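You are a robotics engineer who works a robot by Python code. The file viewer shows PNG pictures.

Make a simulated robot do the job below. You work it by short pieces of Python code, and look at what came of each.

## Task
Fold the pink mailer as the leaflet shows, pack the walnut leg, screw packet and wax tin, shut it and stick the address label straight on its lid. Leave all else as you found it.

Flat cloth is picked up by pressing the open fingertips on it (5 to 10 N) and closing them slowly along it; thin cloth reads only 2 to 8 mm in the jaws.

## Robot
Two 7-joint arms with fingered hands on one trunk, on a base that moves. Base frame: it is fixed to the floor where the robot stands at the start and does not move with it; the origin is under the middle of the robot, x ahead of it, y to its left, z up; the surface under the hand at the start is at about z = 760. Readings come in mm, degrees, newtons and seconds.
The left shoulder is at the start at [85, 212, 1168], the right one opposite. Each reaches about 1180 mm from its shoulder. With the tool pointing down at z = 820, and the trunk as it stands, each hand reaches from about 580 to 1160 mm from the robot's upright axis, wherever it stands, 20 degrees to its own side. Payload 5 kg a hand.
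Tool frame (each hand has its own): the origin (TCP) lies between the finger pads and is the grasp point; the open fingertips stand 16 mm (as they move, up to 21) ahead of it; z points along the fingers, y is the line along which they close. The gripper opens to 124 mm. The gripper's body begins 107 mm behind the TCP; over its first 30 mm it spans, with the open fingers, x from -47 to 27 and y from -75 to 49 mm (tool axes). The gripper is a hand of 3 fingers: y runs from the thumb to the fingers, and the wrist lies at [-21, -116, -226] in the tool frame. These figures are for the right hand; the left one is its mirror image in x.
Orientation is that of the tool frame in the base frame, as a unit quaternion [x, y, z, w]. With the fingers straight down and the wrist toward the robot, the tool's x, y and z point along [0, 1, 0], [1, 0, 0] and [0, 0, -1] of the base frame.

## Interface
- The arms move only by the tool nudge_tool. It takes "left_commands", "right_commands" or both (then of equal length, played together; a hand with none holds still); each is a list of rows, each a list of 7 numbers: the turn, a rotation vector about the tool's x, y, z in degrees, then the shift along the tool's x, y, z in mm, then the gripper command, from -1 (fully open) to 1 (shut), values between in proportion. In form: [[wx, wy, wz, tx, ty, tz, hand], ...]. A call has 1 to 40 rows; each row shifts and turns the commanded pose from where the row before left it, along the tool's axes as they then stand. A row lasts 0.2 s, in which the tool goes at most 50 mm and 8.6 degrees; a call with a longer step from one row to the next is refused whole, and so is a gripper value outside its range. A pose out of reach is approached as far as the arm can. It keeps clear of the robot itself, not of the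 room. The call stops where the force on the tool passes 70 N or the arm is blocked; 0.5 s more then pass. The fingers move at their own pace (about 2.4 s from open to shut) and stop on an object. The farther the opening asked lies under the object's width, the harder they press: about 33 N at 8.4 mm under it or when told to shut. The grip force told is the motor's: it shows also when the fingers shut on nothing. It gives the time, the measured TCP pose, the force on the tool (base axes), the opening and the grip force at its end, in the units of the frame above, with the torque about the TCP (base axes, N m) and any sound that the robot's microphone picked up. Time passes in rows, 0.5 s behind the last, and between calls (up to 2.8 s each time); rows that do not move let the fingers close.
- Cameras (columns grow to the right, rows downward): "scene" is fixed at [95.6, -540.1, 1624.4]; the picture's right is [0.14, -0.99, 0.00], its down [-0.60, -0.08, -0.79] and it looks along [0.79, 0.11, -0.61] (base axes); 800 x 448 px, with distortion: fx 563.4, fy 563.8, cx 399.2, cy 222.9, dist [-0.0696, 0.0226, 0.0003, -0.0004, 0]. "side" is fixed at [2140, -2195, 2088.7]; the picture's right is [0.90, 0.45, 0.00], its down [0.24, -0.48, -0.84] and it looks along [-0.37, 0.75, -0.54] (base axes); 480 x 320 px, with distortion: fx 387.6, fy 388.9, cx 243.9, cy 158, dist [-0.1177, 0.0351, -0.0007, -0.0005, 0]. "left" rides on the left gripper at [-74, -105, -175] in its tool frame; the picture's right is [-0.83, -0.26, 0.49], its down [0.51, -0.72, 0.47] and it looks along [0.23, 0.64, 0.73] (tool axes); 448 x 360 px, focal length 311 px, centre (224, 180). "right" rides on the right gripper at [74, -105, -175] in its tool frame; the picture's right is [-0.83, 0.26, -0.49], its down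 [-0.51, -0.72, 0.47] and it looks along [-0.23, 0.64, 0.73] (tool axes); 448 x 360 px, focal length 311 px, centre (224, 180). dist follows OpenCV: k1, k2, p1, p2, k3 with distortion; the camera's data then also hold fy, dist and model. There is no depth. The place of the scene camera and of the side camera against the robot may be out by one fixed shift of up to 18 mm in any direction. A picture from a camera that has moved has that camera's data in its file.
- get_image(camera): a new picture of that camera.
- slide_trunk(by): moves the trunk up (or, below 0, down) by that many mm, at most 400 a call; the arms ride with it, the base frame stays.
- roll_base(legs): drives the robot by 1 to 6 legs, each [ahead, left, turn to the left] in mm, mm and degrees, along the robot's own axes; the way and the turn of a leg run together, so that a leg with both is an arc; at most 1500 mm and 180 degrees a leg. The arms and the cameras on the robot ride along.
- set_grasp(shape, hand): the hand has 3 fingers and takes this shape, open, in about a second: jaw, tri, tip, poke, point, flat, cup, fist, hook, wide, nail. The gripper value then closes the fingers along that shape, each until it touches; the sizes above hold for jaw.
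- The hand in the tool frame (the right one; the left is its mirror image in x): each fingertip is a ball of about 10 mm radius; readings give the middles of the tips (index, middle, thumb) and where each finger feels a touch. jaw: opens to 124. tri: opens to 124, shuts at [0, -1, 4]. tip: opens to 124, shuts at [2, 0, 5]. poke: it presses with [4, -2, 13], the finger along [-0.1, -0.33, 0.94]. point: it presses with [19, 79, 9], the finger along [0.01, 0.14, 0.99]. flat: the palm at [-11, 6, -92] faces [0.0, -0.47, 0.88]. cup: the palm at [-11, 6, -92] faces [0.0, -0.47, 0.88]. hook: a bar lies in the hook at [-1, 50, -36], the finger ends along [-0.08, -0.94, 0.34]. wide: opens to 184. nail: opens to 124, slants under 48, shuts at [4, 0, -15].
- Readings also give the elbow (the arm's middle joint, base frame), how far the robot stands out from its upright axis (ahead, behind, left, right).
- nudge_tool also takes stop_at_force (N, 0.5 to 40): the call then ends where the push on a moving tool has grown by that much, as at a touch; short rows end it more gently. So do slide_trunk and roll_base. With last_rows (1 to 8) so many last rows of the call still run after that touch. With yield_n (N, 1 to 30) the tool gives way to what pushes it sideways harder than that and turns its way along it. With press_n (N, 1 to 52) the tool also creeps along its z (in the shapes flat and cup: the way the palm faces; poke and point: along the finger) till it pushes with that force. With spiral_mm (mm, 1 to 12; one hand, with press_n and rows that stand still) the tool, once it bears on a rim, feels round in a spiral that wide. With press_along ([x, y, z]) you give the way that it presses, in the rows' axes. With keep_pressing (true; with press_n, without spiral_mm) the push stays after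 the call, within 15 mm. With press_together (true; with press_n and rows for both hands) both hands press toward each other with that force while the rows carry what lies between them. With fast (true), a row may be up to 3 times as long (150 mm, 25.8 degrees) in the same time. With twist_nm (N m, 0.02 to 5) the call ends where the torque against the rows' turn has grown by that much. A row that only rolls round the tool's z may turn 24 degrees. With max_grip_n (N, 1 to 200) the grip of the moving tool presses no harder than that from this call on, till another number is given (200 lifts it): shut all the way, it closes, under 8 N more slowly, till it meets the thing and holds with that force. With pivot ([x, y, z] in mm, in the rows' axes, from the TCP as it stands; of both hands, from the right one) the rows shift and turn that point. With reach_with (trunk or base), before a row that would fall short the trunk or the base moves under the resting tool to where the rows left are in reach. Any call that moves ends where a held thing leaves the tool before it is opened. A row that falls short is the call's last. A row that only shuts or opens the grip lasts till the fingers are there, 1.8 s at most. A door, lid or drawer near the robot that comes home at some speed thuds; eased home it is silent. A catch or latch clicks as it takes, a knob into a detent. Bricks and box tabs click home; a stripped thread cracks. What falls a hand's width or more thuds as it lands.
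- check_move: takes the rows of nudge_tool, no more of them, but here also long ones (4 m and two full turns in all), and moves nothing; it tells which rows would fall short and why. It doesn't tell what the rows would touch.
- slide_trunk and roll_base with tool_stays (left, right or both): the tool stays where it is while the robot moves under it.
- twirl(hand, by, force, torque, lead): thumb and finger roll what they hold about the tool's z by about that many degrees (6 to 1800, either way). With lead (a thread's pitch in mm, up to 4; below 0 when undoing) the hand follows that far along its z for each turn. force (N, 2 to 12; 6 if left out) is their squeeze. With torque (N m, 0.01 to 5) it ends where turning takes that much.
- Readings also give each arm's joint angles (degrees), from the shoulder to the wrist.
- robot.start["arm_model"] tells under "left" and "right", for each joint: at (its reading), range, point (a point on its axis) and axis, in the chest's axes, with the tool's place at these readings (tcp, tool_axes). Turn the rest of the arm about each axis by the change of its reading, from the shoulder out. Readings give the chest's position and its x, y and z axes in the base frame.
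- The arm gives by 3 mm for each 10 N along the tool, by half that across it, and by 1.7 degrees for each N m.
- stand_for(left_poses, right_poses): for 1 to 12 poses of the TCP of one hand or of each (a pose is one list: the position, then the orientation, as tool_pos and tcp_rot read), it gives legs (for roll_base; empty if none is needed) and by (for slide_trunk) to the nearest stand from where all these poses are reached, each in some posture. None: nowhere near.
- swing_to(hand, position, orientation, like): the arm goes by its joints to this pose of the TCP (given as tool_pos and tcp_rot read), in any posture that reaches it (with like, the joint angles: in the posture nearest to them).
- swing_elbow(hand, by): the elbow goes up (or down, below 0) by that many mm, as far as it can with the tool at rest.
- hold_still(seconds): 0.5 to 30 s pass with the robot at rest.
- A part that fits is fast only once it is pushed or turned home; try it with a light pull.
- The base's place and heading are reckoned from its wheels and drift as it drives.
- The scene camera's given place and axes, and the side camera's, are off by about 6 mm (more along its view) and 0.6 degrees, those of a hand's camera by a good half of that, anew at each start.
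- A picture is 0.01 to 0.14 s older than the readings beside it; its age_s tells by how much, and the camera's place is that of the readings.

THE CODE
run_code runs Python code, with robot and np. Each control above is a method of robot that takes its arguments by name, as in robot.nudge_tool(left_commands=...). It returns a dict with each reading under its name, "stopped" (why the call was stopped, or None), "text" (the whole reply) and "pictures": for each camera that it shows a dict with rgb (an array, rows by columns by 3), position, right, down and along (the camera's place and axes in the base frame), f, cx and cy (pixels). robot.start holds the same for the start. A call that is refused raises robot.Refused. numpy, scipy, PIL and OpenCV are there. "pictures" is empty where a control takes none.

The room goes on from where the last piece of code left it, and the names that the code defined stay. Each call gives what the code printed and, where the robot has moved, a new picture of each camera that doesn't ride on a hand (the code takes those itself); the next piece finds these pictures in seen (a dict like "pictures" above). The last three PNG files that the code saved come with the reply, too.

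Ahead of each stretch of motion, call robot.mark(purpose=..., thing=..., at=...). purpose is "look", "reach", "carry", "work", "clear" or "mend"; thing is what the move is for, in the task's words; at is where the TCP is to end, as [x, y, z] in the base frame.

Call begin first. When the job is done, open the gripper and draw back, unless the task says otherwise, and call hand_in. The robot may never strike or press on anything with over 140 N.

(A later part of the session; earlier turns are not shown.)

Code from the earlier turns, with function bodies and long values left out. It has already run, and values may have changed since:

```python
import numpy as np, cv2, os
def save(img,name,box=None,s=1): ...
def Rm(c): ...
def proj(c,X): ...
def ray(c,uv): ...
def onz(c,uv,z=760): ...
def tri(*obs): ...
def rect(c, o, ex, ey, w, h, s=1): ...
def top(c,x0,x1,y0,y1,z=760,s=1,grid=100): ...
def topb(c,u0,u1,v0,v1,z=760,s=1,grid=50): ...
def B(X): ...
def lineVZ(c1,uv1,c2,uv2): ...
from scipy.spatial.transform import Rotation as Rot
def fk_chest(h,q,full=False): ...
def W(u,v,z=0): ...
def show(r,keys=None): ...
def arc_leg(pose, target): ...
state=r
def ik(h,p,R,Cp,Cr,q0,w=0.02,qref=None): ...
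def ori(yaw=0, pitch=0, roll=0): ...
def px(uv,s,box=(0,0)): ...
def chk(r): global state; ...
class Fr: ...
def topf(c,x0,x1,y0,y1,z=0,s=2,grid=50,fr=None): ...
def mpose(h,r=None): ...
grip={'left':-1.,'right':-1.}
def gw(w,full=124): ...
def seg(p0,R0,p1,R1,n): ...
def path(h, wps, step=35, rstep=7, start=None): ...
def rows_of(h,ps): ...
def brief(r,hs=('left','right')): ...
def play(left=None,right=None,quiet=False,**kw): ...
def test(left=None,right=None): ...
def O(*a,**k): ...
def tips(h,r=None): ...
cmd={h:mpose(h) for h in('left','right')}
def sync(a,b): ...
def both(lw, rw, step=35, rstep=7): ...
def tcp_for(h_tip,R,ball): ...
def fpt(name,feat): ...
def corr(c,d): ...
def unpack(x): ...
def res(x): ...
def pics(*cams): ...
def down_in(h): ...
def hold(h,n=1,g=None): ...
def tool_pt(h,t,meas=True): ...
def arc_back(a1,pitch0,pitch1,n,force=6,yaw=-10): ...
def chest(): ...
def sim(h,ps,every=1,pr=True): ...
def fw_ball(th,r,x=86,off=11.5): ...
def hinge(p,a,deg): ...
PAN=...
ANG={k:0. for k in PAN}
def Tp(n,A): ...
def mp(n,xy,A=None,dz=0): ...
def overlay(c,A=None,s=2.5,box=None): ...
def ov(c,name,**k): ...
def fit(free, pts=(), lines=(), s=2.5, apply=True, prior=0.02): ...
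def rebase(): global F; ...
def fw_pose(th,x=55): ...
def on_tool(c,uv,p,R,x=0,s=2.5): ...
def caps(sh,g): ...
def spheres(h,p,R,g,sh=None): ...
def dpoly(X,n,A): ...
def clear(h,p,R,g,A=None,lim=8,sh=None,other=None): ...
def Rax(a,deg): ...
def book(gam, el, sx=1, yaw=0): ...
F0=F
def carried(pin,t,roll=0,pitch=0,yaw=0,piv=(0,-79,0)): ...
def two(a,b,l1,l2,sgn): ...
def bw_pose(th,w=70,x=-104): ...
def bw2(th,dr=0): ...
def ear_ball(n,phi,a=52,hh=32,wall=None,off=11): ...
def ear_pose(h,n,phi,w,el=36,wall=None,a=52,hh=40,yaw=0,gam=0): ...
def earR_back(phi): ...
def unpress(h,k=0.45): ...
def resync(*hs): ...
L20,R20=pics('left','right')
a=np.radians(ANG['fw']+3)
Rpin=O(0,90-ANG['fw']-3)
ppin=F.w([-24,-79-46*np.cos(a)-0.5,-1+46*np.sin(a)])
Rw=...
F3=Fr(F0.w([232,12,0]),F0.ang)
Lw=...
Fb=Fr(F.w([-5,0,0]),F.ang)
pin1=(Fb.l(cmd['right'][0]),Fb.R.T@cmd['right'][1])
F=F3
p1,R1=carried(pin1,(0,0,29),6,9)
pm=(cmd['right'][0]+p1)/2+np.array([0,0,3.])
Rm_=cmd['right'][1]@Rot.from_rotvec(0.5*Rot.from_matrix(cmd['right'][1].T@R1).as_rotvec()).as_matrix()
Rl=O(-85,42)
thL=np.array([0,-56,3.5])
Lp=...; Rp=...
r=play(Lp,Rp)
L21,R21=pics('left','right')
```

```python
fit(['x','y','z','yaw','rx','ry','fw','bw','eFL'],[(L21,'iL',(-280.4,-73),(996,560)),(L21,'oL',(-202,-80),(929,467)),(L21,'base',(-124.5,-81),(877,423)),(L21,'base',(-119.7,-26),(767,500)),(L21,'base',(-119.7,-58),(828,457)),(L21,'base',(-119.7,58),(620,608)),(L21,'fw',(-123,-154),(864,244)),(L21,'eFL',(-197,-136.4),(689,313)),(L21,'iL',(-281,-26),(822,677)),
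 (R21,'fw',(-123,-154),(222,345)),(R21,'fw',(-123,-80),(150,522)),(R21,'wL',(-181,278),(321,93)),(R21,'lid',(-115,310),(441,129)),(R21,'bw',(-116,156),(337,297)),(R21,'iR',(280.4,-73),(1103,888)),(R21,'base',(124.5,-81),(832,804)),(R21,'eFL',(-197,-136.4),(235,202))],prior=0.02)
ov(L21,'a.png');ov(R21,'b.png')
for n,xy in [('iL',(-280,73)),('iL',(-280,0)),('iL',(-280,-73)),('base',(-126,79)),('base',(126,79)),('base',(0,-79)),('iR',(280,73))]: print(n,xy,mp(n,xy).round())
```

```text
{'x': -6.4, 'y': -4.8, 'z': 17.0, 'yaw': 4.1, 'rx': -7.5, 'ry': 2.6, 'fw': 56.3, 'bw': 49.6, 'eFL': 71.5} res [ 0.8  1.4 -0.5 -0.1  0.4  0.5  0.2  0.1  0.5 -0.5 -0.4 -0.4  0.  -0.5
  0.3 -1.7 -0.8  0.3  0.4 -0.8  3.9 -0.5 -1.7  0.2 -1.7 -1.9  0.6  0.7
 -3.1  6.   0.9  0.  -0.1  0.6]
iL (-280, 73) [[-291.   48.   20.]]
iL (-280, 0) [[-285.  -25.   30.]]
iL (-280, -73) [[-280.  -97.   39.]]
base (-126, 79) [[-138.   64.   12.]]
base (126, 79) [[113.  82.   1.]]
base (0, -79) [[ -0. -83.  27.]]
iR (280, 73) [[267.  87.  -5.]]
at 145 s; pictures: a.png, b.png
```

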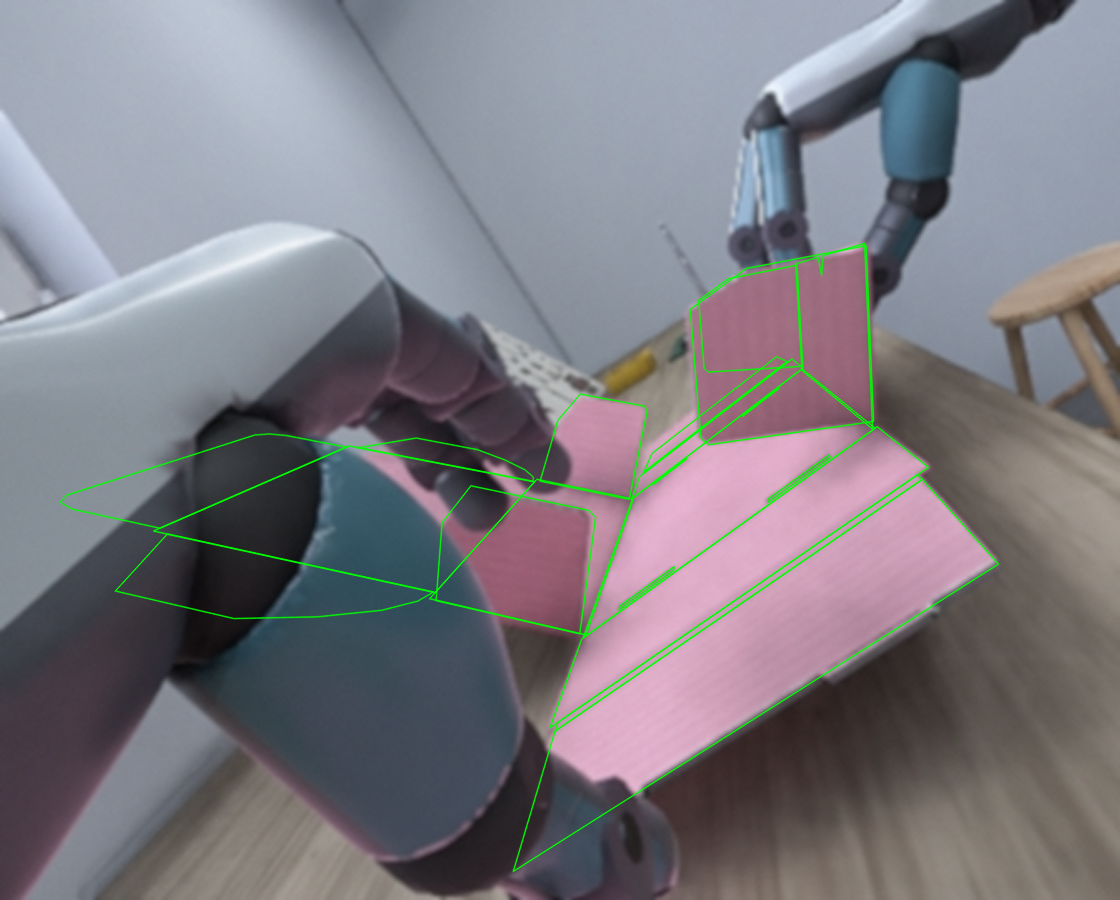

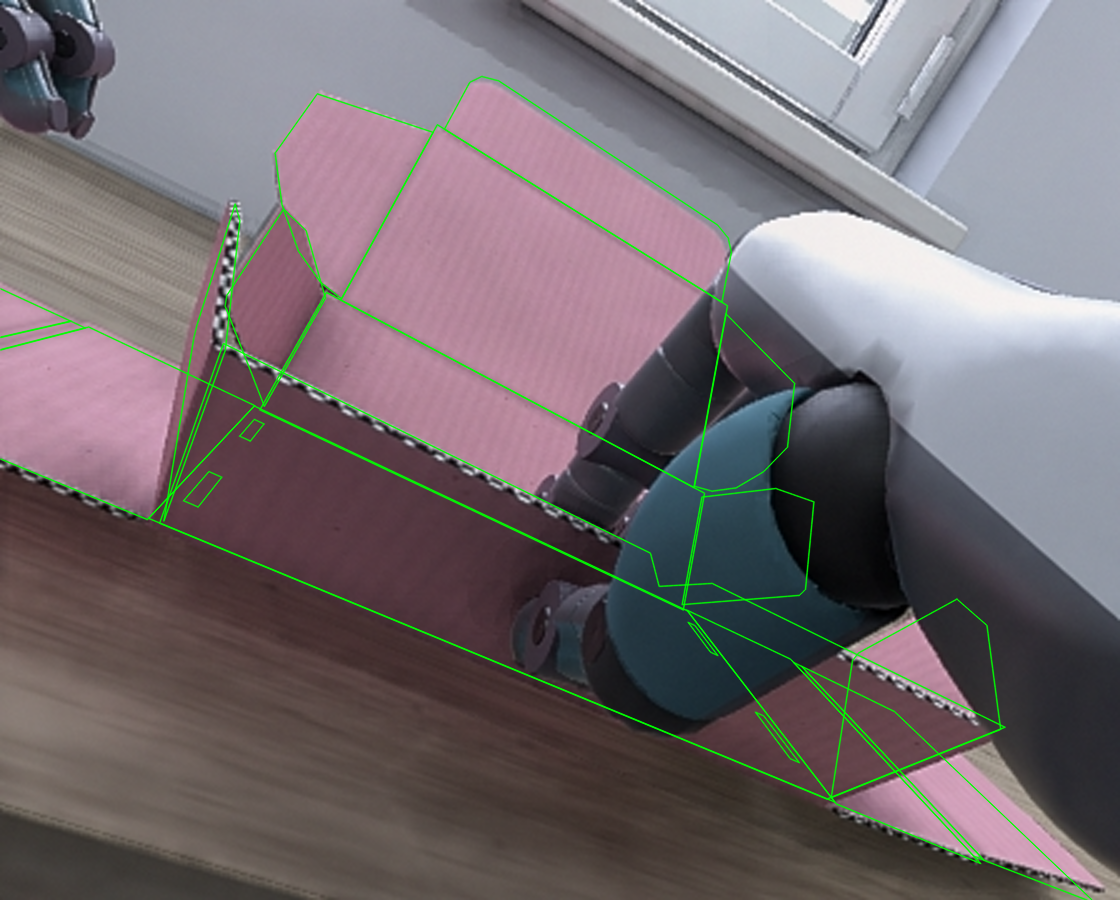

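```python
Rl=O(-84,48)
Lp=path('left',[(tcp_for(thL,Rl,[-305,-35,12]),Rl,None,3),(tcp_for(thL,Rl,[-272,-35,10.5]),Rl,None,3)],step=15)
print([clear('left',*ps,lim=4) for ps in Lp[-3:]]);_=sim('left',Lp[-1:]);print(F0.l(F.w(sim('left',Lp[-1:],pr=False)[0][[3,5]])).round())
robot.mark(purpose='reach',thing='pink mailer left side wall',at=list(Lp[-1][0]))
r=play(left=Lp)
pd,Rd=carried(pin1,(2,2,9),4.5,0,yaw=-2)
robot.mark(purpose='carry',thing='pink mailer',at=list(pd))
r=play(right=path('right',[(pd,Rd,None,4)])+[(pd,Rd,gw(26))]*3)
ANG.update(x=-3,y=-2,z=10,yaw=2,rx=0,ry=2.5,fw=66)
L21,R21=pics('left','right');ov(L21,'a.png');ov(R21,'b.png')
```

```text
[{'thumb/table': 3}, {'thumb/iL': 1, 'thumb/table': 2}, {'thumb/iL': -7, 'thumb/table': 2}]
0 [62, 45, -51, 101, 135, -39, -85] 0.0 elbow [-777.0, -366.0, 149.0] wrist [-483.0, -36.0, 119.0]
[[-545. -354.  149.]
 [-251.  -24.  119.]]
>> left_touch: [-, -, [-4.6, -62.0, 14.8]]
>> right_touch: [[8.9, -0.2, 3.5], [-17.4, 0.8, 3.6], [0.3, -2.3, 3.6]]
left pos [-238.3  -29.7   53.7] cmd [-237.3  -31.4   54.5] rot err 0.5 F [-1.4 -0.   2.7] w 90.9 gf 0.1 q [62, 46, -51, 101, 135, -39, -85]
right pos [ -15.4 -104.6   68. ] cmd [ -15.  -105.1   67.8] rot err 0.2 F [ 0.9 -0.1  0.2] w 0.0 gf 33.1 q [27, 59, -31, 140, -18, -56, 77]
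>> left_touch: [-, -, [-5.1, -61.8, 14.7]]
left pos [-237.9  -29.8   54.1] cmd [-237.3  -31.4   54.5] rot err 0.4 F [0.5 1.3 3.6] w 90.9 gf 0.1 q [62, 45, -51, 101, 135, -39, -85]
right pos [-14.  -97.7  51.7] cmd [-14.4 -96.4  51. ] rot err 0.2 F [ 0.4 -0.7  0. ] w 26.3 gf 0.0 q [34, 58, -34, 139, -5, -62, 69]
at 149 s; pictures: scene, side, a.png, b.png
```

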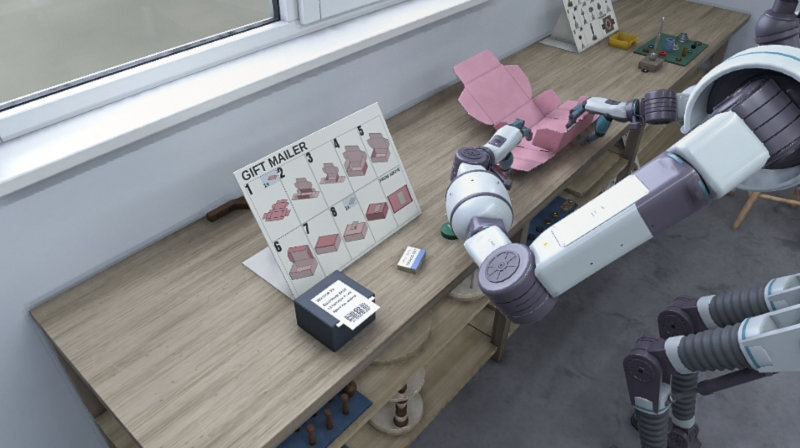

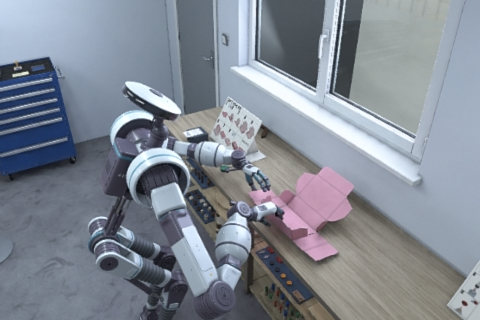

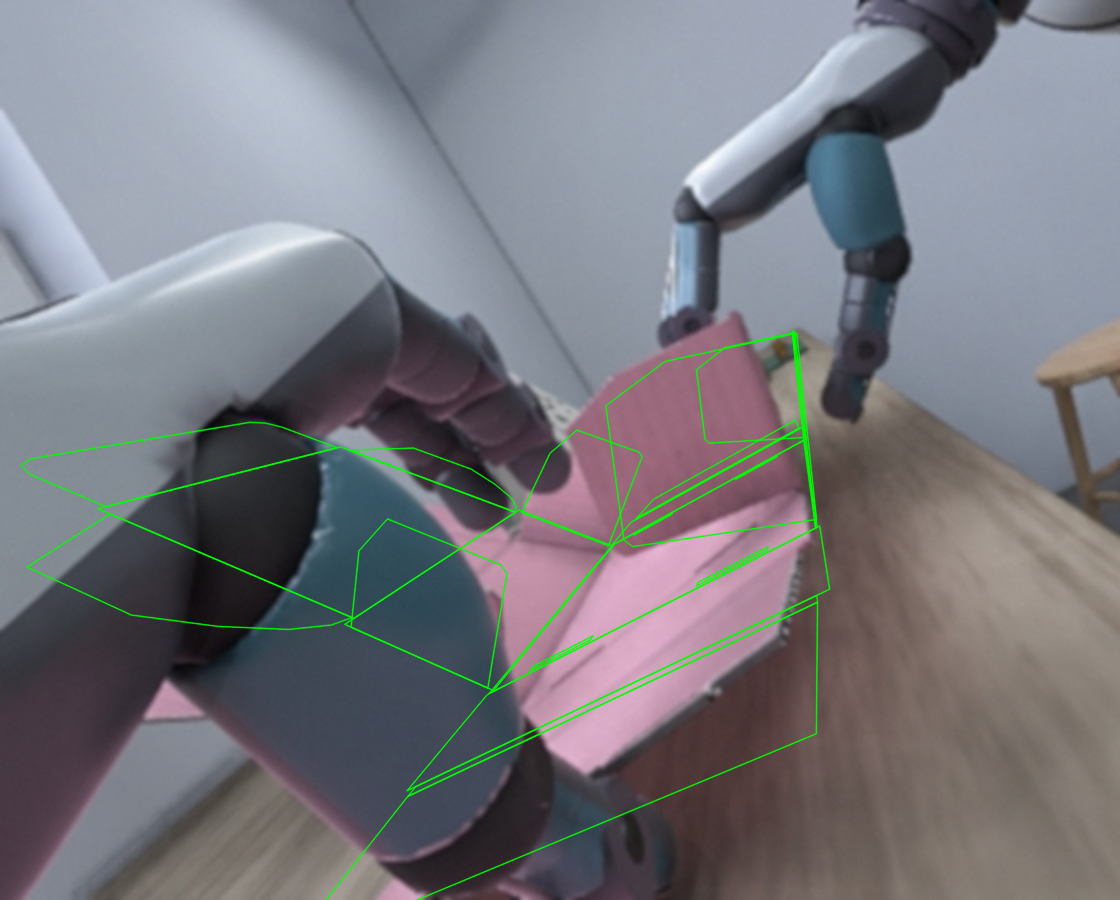

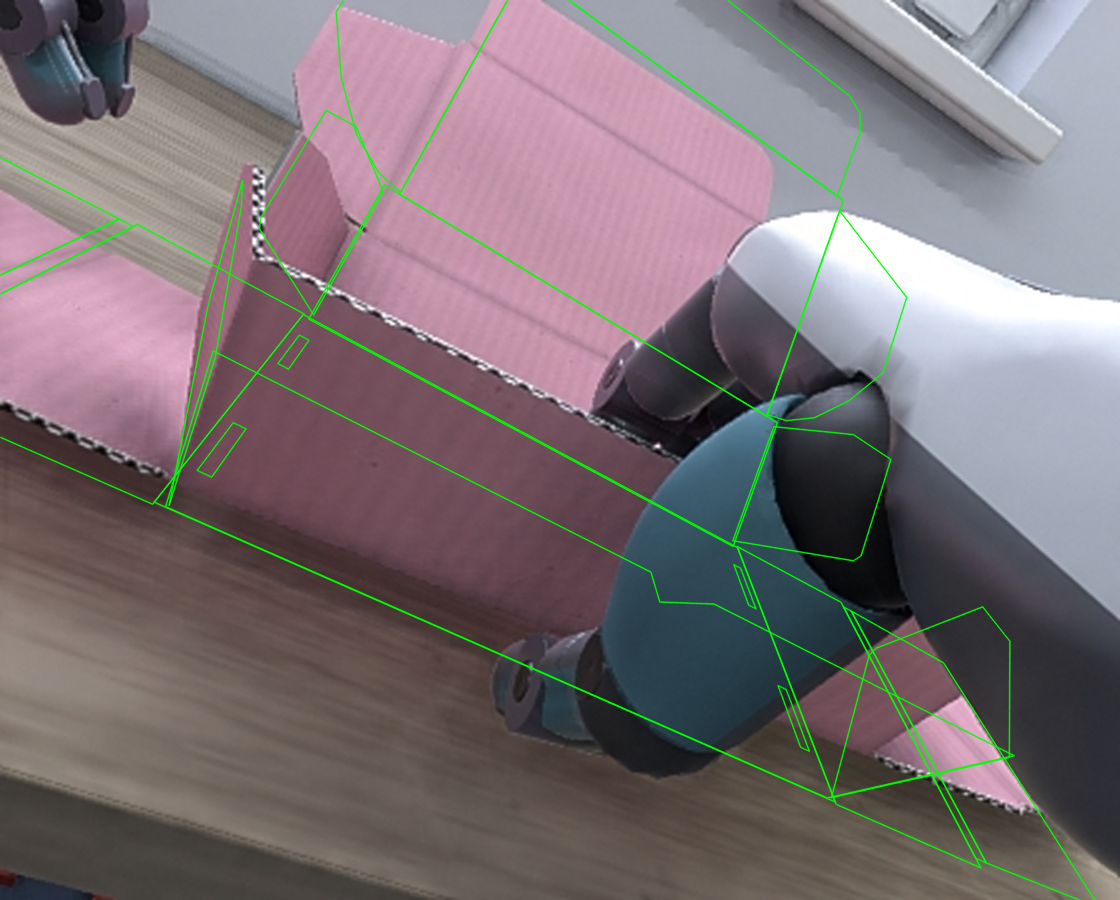

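```python
L22,R22,S22=pics('left','right','scene')
ANG.update(x=-6,y=-5,z=17,yaw=4,rx=-7.5,ry=2.6)
ov(L22,'a.png');ov(R22,'b.png');save(S22,'c.png',s=1.5)
brief(state)
```

```text
left pos [-237.9  -29.8   54.1] cmd [-237.3  -31.4   54.5] rot err 0.4 F [0.5 1.3 3.6] w 90.9 gf 0.1 q [62, 45, -51, 101, 135, -39, -85]
right pos [-14.  -97.7  51.7] cmd [-14.4 -96.4  51. ] rot err 0.2 F [ 0.4 -0.7  0. ] w 26.3 gf 0.0 q [34, 58, -34, 139, -5, -62, 69]
at 149 s; pictures: a.png, b.png, c.png
```

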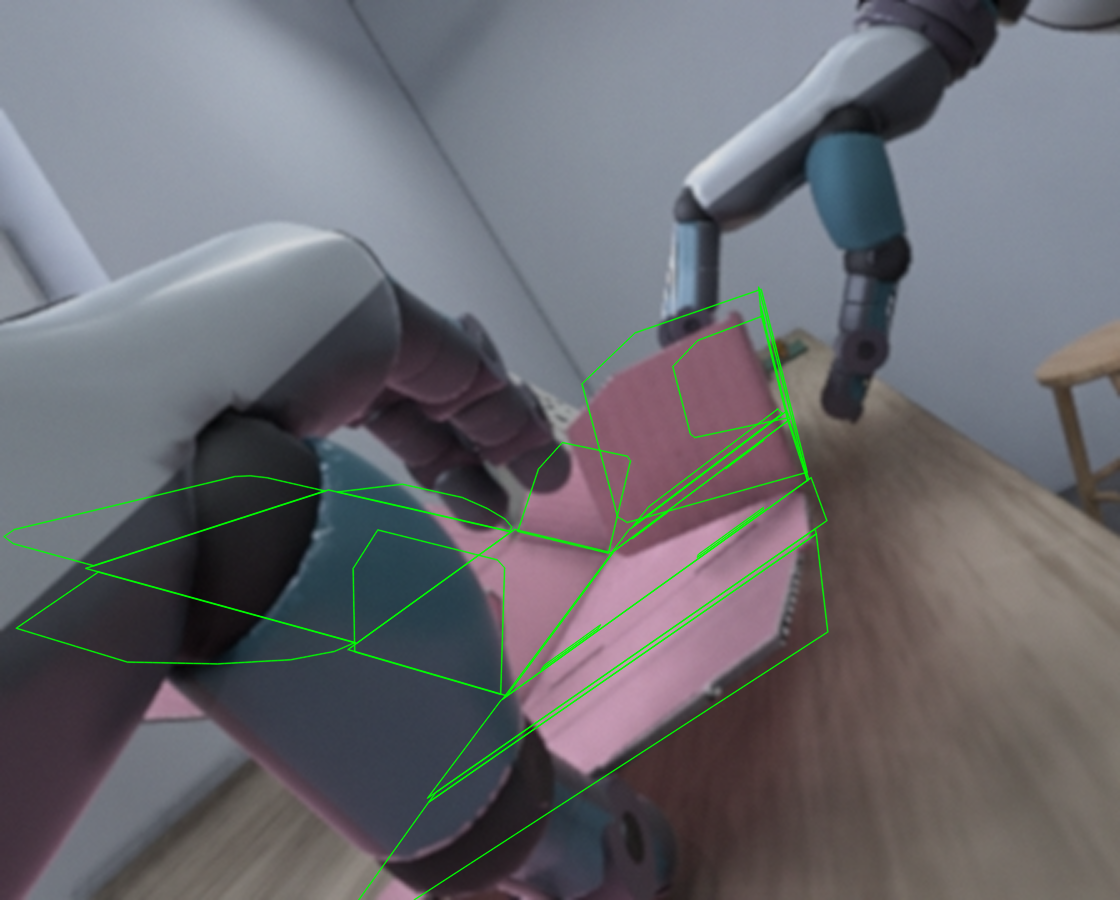

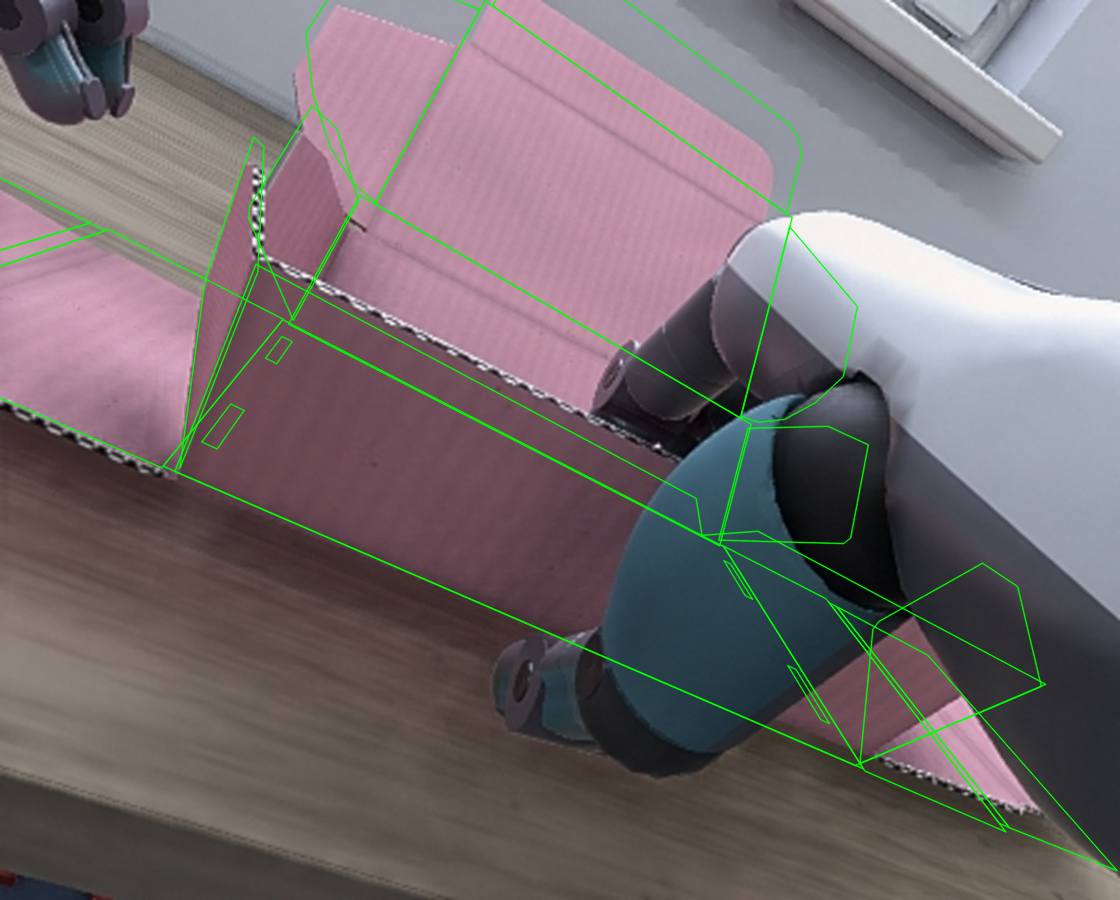

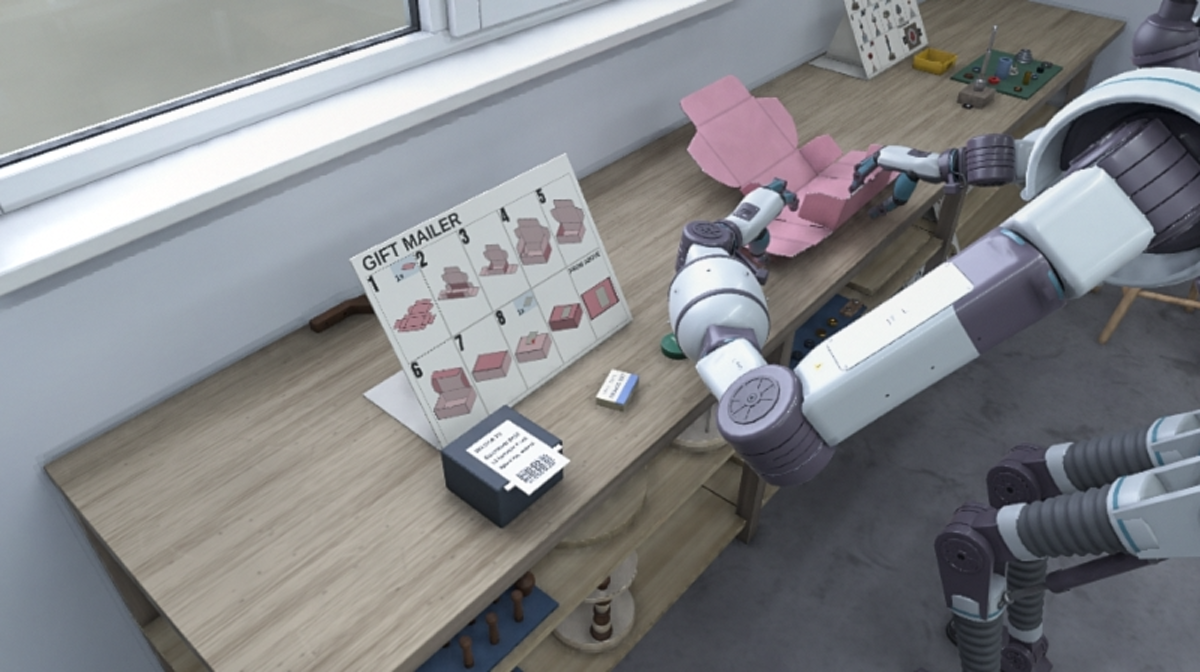

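```python
pts=[(L22,'iL',(-280.4,-73),(783,640)),(L22,'base',(-124.5,-81),(806,492)),(L22,'fw',(-123,-154),(737,314)),(L22,'base',(-119.7,-58),(750,535)),(L22,'base',(-119.7,-26),(695,573)),
(R22,'fw',(-123,-154),(260,257)),(R22,'fw',(-123,-80),(175,478)),(R22,'wL',(-181,278),(340,8)),(R22,'lid',(-115,310),(470,42)),(R22,'bw',(-116,156),(365,230)),(R22,'base',(124.5,-81),(875,756)),(R22,'eFL',(-197,-136.4),(258,170)),(R22,'oR',(202,-80),(1035,812))]
fit(['x','y','z','yaw','rx','ry','fw','bw','eFL','oL'],pts)
ov(L22,'a.png');ov(R22,'b.png');save(S22,'c.png',box=(420,30,620,190),s=5)
print(mp('base',[(-126,-79),(126,-79),(126,79),(-126,79)]).round(1), mp('iL',[(-280,-73),(-280,73)]).round(1), mp('iR',[(280,-73),(280,73)]).round(1))
```

```text
{'x': -2.8, 'y': -1.5, 'z': 14.7, 'yaw': 3.4, 'rx': -9.7, 'ry': -0.2, 'fw': 69.6, 'bw': 47.5, 'eFL': 73.6, 'oL': 5.3} res [-0.7  0.5  0.7  0.  -1.2 -0.5  3.8 -3.8  0.9  0.1 -0.4  0.4  3.5 -0.3
 -0.6  0.4 -2.  -0.9  1.1 -0.5  0.8 -0.1  0.  -0.1 -3.3  0.5]
[[-124.   -86.8   27.6]
 [ 127.6  -71.7   28.4]
 [ 118.3   83.8    1.8]
 [-133.2   68.6    1.1]] [[-277.5  -87.7   40.2]
 [-286.    55.9   15.7]] [[281.  -56.6  27.8]
 [272.4  87.1   3.3]]
at 149 s; pictures: a.png, b.png, c.png
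```

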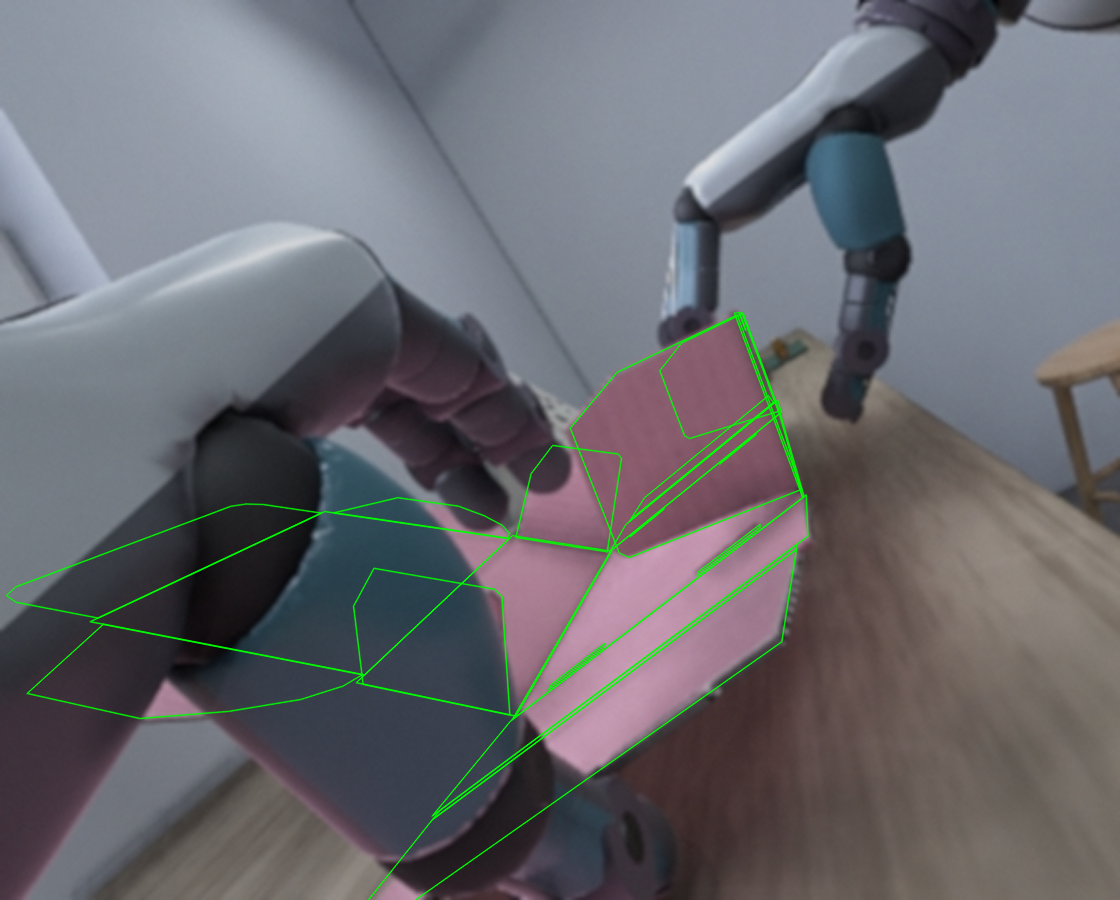

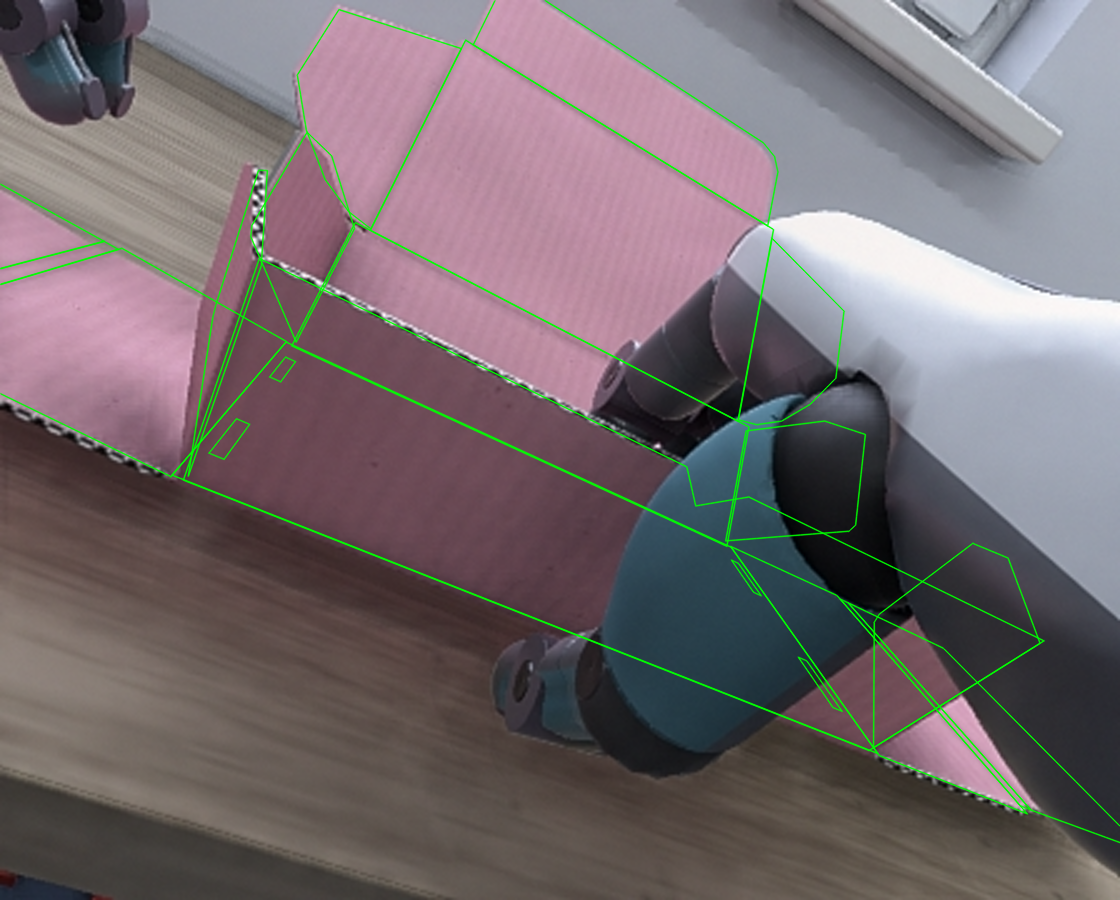

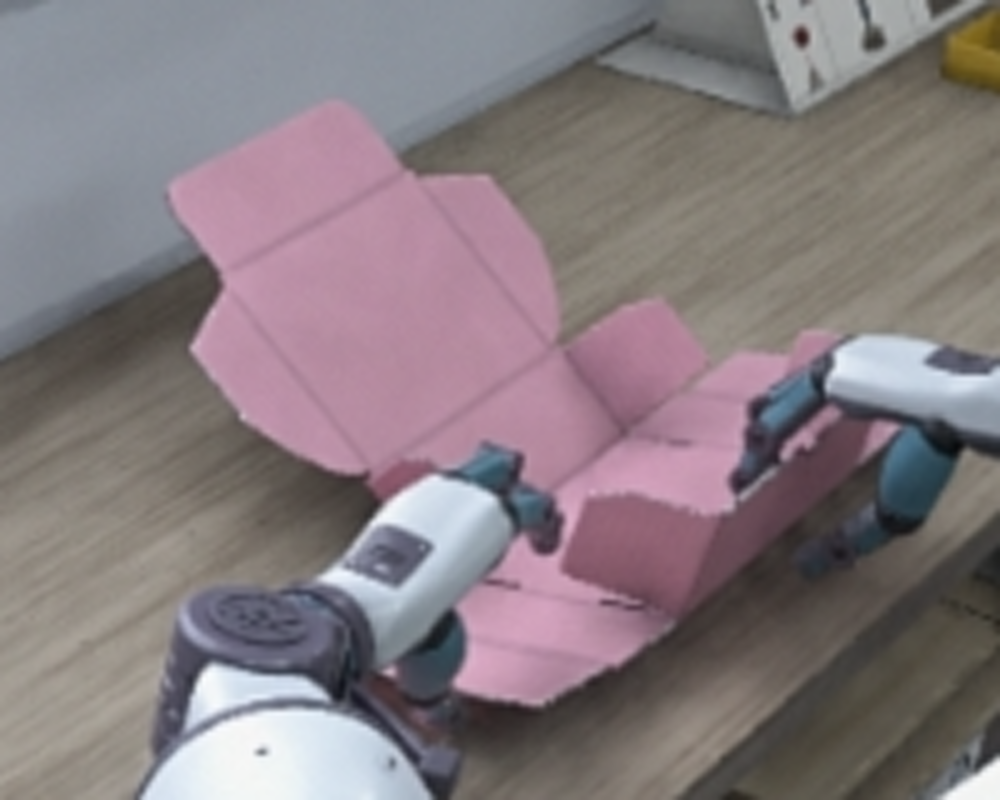

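```python
rebase()
print(F.o,F.ang,B(F.o))
print('left tips',tips('left').round(1));print('right tips',tips('right').round(1), state['left_fingertips'], state['right_fingertips'])
A0=dict(ANG); Af=dict(ANG,z=0,rx=0,ry=0,oL=0,sL=10,iL=10)
for n in('eFL','eBL'): print(n,mp(n,PAN[n][3],A0).round(0).tolist(),mp(n,PAN[n][3],Af).round(0).tolist())
thC=np.array([0,-11,4.])
for yaw in(70,80):
  for pit in(25,32):
    for Y in(0,6,12):
        R=O(yaw,pit);p=tcp_for(thC,R,(-160,Y,10))
        p2=tcp_for(thC,R,(-160,Y,28))
        print(yaw,pit,Y,clear('right',p,R,1,Af,lim=5),'| tilted',clear('right',p2,R,1,A0,lim=5))
print(F.l(cmd['left'][0]), (F.R.T@cmd['left'][1]).round(2))
```

```text
[1698.94688748 -800.27934496  762.        ] -30.715208187118776 [1862.8670504   237.89474345  762.        ]
left tips [[-195.1  -21.3   90.9]
 [-196.2    3.6   91.6]
 [-271.3  -16.    10. ]]
right tips [[ -22.9  -72.    57.8]
 [   0.5  -73.6   56.1]
 [ -19.8 -115.3   37.7]] [[-9.0, 54.7, 5.4], [15.9, 55.2, 4.9], [-0.3, -56.2, 3.8]] [[8.6, 22.8, 4.7], [-14.9, 23.4, 4.9], [-0.1, -24.2, 4.1]]
eFL [[-122.0, -78.0, 30.0], [-142.0, -11.0, 42.0], [-143.0, -9.0, 46.0], [-143.0, -19.0, 96.0], [-136.0, -44.0, 105.0], [-122.0, -91.0, 99.0]] [[-122.0, -80.0, 2.0], [-142.0, -16.0, 26.0], [-143.0, -14.0, 29.0], [-143.0, -32.0, 78.0], [-136.0, -58.0, 82.0], [-122.0, -104.0, 68.0]]
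eBL [[-122.0, 80.0, 2.0], [-149.0, 39.0, 54.0], [-150.0, 40.0, 58.0], [-150.0, 81.0, 90.0], [-141.0, 105.0, 80.0], [-122.0, 136.0, 46.0]] [[-122.0, 81.0, 1.0], [-149.0, 32.0, 46.0], [-150.0, 32.0, 50.0], [-150.0, 67.0, 88.0], [-141.0, 92.0, 83.0], [-122.0, 129.0, 54.0]]
70 25 0 {'thumb/eFL': -4, 'thumb/oL': -1, 'thumb/table': 1} | tilted {'thumb/eFL': -9, 'thumb/oL': 0}
70 25 6 {'thumb/eFL': 2, 'thumb/oL': -1, 'thumb/table': 1} | tilted {'thumb/eFL': -4, 'thumb/oL': 1}
70 25 12 {'thumb/oL': -1, 'thumb/table': 1} | tilted {'thumb/eFL': 2, 'thumb/oL': 2}
70 32 0 {'thumb/eFL': -5, 'thumb/oL': 0, 'thumb/table': 2} | tilted {'thumb/eFL': -9, 'thumb/oL': 0}
70 32 6 {'thumb/eFL': 0, 'middle/eBL': 4, 'thumb/oL': 0, 'thumb/table': 2} | tilted {'thumb/eFL': -4, 'thumb/oL': 1}
70 32 12 {'middle/eBL': 2, 'thumb/oL': 0, 'thumb/table': 2} | tilted {'thumb/eFL': 1, 'middle/eBL': 3, 'thumb/oL': 2}
80 25 0 {'thumb/eFL': -1, 'thumb/oL': -1, 'thumb/table': 1} | tilted {'thumb/eFL': -6, 'thumb/oL': 0}
80 25 6 {'thumb/eFL': 5, 'thumb/oL': -1, 'thumb/table': 1} | tilted {'thumb/eFL': -1, 'thumb/oL': 1}
80 25 12 {'thumb/oL': -1, 'thumb/table': 1} | tilted {'thumb/oL': 2}
80 32 0 {'thumb/eFL': -2, 'thumb/oL': 0, 'thumb/table': 2} | tilted {'thumb/eFL': -6, 'thumb/oL': 0}
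80 32 6 {'thumb/eFL': 4, 'thumb/oL': 0, 'thumb/table': 2} | tilted {'thumb/eFL': -1, 'thumb/oL': 1}
80 32 12 {'thumb/oL': 0, 'thumb/table': 2} | tilted {'thumb/eFL': 5, 'thumb/oL': 2}
[-235.86159105  -15.68667428   54.45806735] [[-0.04  0.67  0.74]
 [ 1.    0.03  0.03]
 [ 0.    0.74 -0.67]]
at 149 s; pictures: none, as the robot has not moved
```

```python
def thb(g): # thumb ball in tool frame for grip value g
    w=(1-g)/2*124
    return np.array([0,-(w/2+11),3.8])
Rr=O(80,30)
pc=F.l(cmd['right'][0]);print(pc,(F.R.T@cmd['right'][1]).round(2))
Rc=cmd['right'][1]
wp=[(F.w(pc+[-8,0,45]),O(2,15),grip['right']),(F.w([-35,-85,128]),O(12,5),grip['right']),(F.w([-85,-35,135]),O(45,15),1),(tcp_for(thC,Rr,(-138,11,75)),Rr,1),(tcp_for(thC,Rr,(-162,12,36)),Rr,1)]
Rp=path('right',wp,step=30)
# left: narrow the opening with the thumb ball staying (rising 2 mm)
Rl=cmd['left'][1];b0=F.l(cmd['left'][0]+Rl@thb(grip['left']));print(b0,grip['left'])
Lp=[]
for w in np.linspace(90,42,7)[1:]:
    g=gw(w);Lp.append((tcp_for(thb(g),Rl,b0+[0,0,2.5]),Rl,g))
Lp+= [Lp[-1]]*(len(Rp)-len(Lp))
for i,(a,b) in enumerate(zip(Lp,Rp)):
    print(i,F.l(b[0]).round(),clear('right',*b,A0,lim=6,other=('left',)+a))
test(Lp,Rp)
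_=sim('right',Rp,3)
```

```text
[-17.29168704 -94.04551957  51.02261634] [[-0.99  0.12 -0.03]
 [ 0.09  0.9   0.43]
 [ 0.08  0.42 -0.9 ]]
[-270.47443761  -17.23284981   10.29926082] -0.4516129032258065
0 [-21. -94.  74.] {'index/fw': 2, 'middle/fw': 1}
1 [-25. -94.  96.] {}
2 [-29. -91. 107.] {}
3 [-32. -88. 117.] {}
4 [-35. -85. 128.] {}
5 [-45. -75. 129.] {}
6 [-55. -65. 131.] {}
7 [-65. -55. 132.] {}
8 [-75. -45. 134.] {}
9 [-85. -35. 135.] {}
10 [-95. -27. 126.] {}
11 [-105.  -19.  118.] {}
12 [-115.  -11.  109.] {}
13 [-125.   -3.  101.] {'index/eFL': 2}
14 [-135.    4.   92.] {}
15 [-145.   12.   84.] {}
16 [-157.   13.   64.] {}
17 [-169.   13.   45.] {}
check(18 rows): every row is in reach
left fingertips at the last pose, as now bent (base frame): [[1505.0, -712.0, 838.0], [1517.0, -690.0, 838.0], [1443.0, -669.0, 756.0]]
right fingertips at the last pose, as now bent (base frame): [[1538.0, -695.0, 813.0], [1554.0, -677.0, 813.0], [1575.0, -715.0, 791.0]]
0 [41, 60, -35, 140, 7, -66, 62] 0.0 elbow [333.0, -569.0, 190.0] wrist [0.0, -281.0, 245.0]
3 [56, 60, -36, 138, 35, -73, 46] 0.0 elbow [340.0, -508.0, 220.0] wrist [11.0, -230.0, 324.0]
6 [61, 59, -37, 132, 49, -64, 28] 0.0 elbow [340.0, -489.0, 229.0] wrist [30.0, -190.0, 335.0]
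9 [64, 57, -39, 124, 68, -53, 0] 0.0 elbow [331.0, -469.0, 225.0] wrist [50.0, -140.0, 323.0]
12 [63, 51, -38, 113, 91, -51, -33] 0.0 elbow [301.0, -446.0, 188.0] wrist [68.0, -79.0, 273.0]
15 [64, 41, -36, 99, 107, -63, -61] 0.0 elbow [244.0, -403.0, 145.0] wrist [68.0, -4.0, 221.0]
17 [63, 38, -38, 97, 105, -61, -63] 0.0 elbow [227.0, -403.0, 127.0] wrist [44.0, -3.0, 182.0]
at 149 s; pictures: scene, side
```

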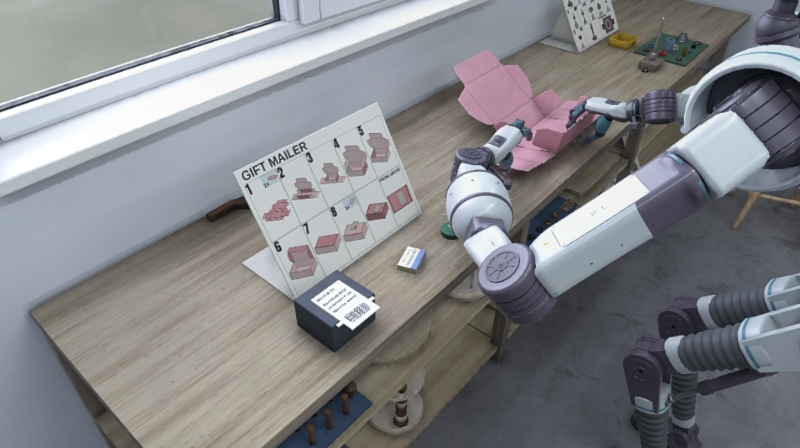

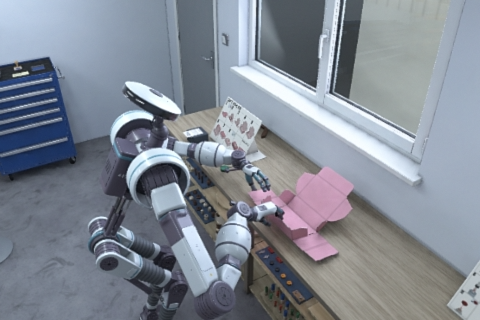

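```python
wp=[(F.w(pc+[-8,2,45]),O(2,15),grip['right']),(F.w([-35,-82,128]),O(14,6),grip['right']),(F.w([-85,-22,135]),O(48,15),1),(tcp_for(thC,Rr,(-135,15,80)),Rr,1),(tcp_for(thC,Rr,(-162,12,36)),Rr,1)]
Rp=path('right',wp,step=30)
g=grip['left'];Lp=[]
for t in np.linspace(0,1,7)[1:]:
    R=O(-87.4,48+12*t);Lp.append((tcp_for(thb(g),R,b0+[0,0,2.5*t]),R,g))
print(np.degrees(Rot.from_matrix(O(-87.4,48).T@cmd['left'][1]).magnitude()))
Lp+= [Lp[-1]]*(len(Rp)-len(Lp))
for i,(a,b) in enumerate(zip(Lp,Rp)):
    print(i,F.l(b[0]).round(),clear('right',*b,A0,lim=8,other=('left',)+a))
print(clear('left',*Lp[-1],A0,lim=25))
test(Lp,Rp)
_=sim('left',Lp[:6],2)
print(F.l(F0.w([-370,-80,0])),F.l(F0.w([-349,41,0])),F.l(F0.w([-354,186,272])))
```

```text
0.04226535001977933
0 [-21. -93.  74.] {'index/fw': 3, 'middle/fw': 2}
1 [-25. -92.  96.] {}
2 [-29. -89. 107.] {'thumb/fw': 6}
3 [-32. -85. 117.] {'thumb/fw': 6}
4 [-35. -82. 128.] {}
5 [-43. -72. 129.] {}
6 [-52. -62. 130.] {}
7 [-60. -52. 132.] {}
8 [-68. -42. 133.] {}
9 [-77. -32. 134.] {}
10 [-85. -22. 135.] {}
11 [-95. -16. 127.] {}
12 [-104.   -9.  120.] {}
13 [-114.   -3.  112.] {}
14 [-123.    4.  104.] {}
15 [-133.   10.   97.] {}
16 [-142.   16.   89.] {}
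17 [-156.   15.   67.] {'middle/eBL': 7}
18 [-169.   13.   45.] {'thumb/eFL': 6, 'index/hand': 4}
{'thumb/iL': -1, 'thumb/table': 5, 'wrist/table': 14}
check(19 rows): every row is in reach
left fingertips at the last pose, as now bent (base frame): [[1503.0, -711.0, 869.0], [1515.0, -689.0, 869.0], [1457.0, -676.0, 774.0]]
right fingertips at the last pose, as now bent (base frame): [[1538.0, -695.0, 813.0], [1554.0, -677.0, 813.0], [1575.0, -715.0, 791.0]]
0 [60, 45, -49, 101, 138, -40, -88] 0.0 elbow [-791.0, -325.0, 141.0] wrist [-485.0, -6.0, 112.0]
2 [57, 43, -46, 100, 141, -42, -92] 0.0 elbow [-784.0, -338.0, 126.0] wrist [-492.0, -6.0, 98.0]
4 [54, 42, -42, 98, 144, -45, -96] 0.0 elbow [-777.0, -349.0, 111.0] wrist [-497.0, -6.0, 83.0]
5 [53, 41, -41, 97, 146, -46, -97] 0.0 elbow [-772.0, -354.0, 105.0] wrist [-500.0, -6.0, 76.0]
[-603.52421106  -54.32585955    0.        ] [-575.29692895   65.1949359     0.        ] [-571.58171236  210.23354168  272.        ]
at 149 s; pictures: scene, side
```

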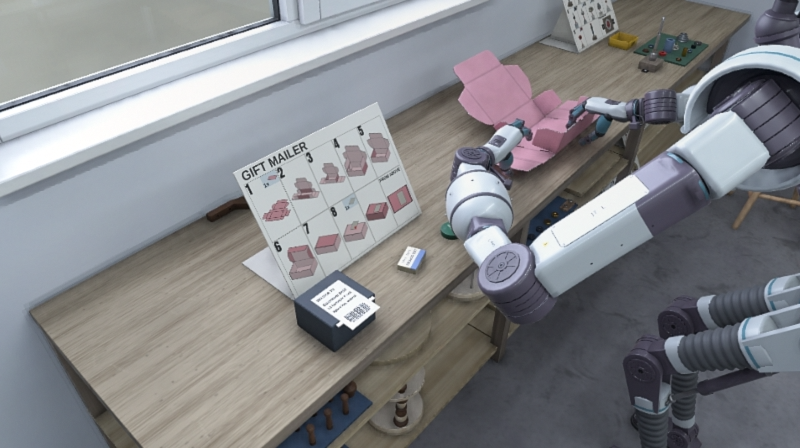

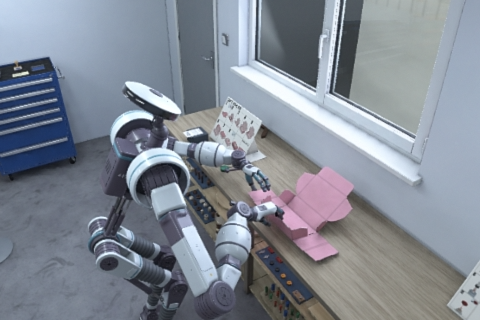

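```python
Lp=[]
for t in np.linspace(0,1,7)[1:]:
    R=O(-87.4,48+9*t);Lp.append((tcp_for(thb(g),R,b0+[0,0,2.5*t]),R,g))
wp[-1]=(tcp_for(thC,Rr,(-160,12,34)),Rr,1)
Rp=path('right',wp,step=30)
Rp+=path('right',[(tcp_for(thC,Rr,(-161,10,12)),Rr,1,3)],start=Rp[-1])
robot.mark(purpose='reach',thing='pink mailer (hold the left side wall down)',at=Rp[-1][0].tolist())
r=play(Lp,Rp)
print(tips('left').round(1),tips('right').round(1))
L23,R23=pics('left','right')
ANG.update(z=0,rx=0,ry=0,oL=0,sL=8,iL=8)
ov(L23,'a.png');ov(R23,'b.png')
```

```text
>> left_touch: [-, -, [3.2, -49.4, -32.1]]
>> right_touch: [[7.1, 7.5, 3.8], [-9.9, -3.8, 5.5], [4.2, 1.3, -0.8]]
left pos [-248.6  -17.1   63.4] cmd [-243.2  -16.    61.8] rot err 1.9 F [-10.2  -2.1   4.7] w 90.4 gf 0.1 q [55, 43, -43, 99, 142, -43, -94]
right pos [-160.7   11.8   37.9] cmd [-168.4   11.3   21. ] rot err 1.3 F [19.4 -3.9 33.5] w 5.6 gf 33.1 q [63, 40, -41, 96, 109, -58, -66]
[[-2.126e+02 -2.470e+01  1.053e+02]
 [-2.142e+02  2.000e-01  1.064e+02]
 [-2.781e+02 -1.730e+01  1.570e+01]] [[-173.9   10.3   41.7]
 [-159.7   27.2   39.3]
 [-158.8    2.5   36.2]]
at 154 s; pictures: scene, side, a.png, b.png
```

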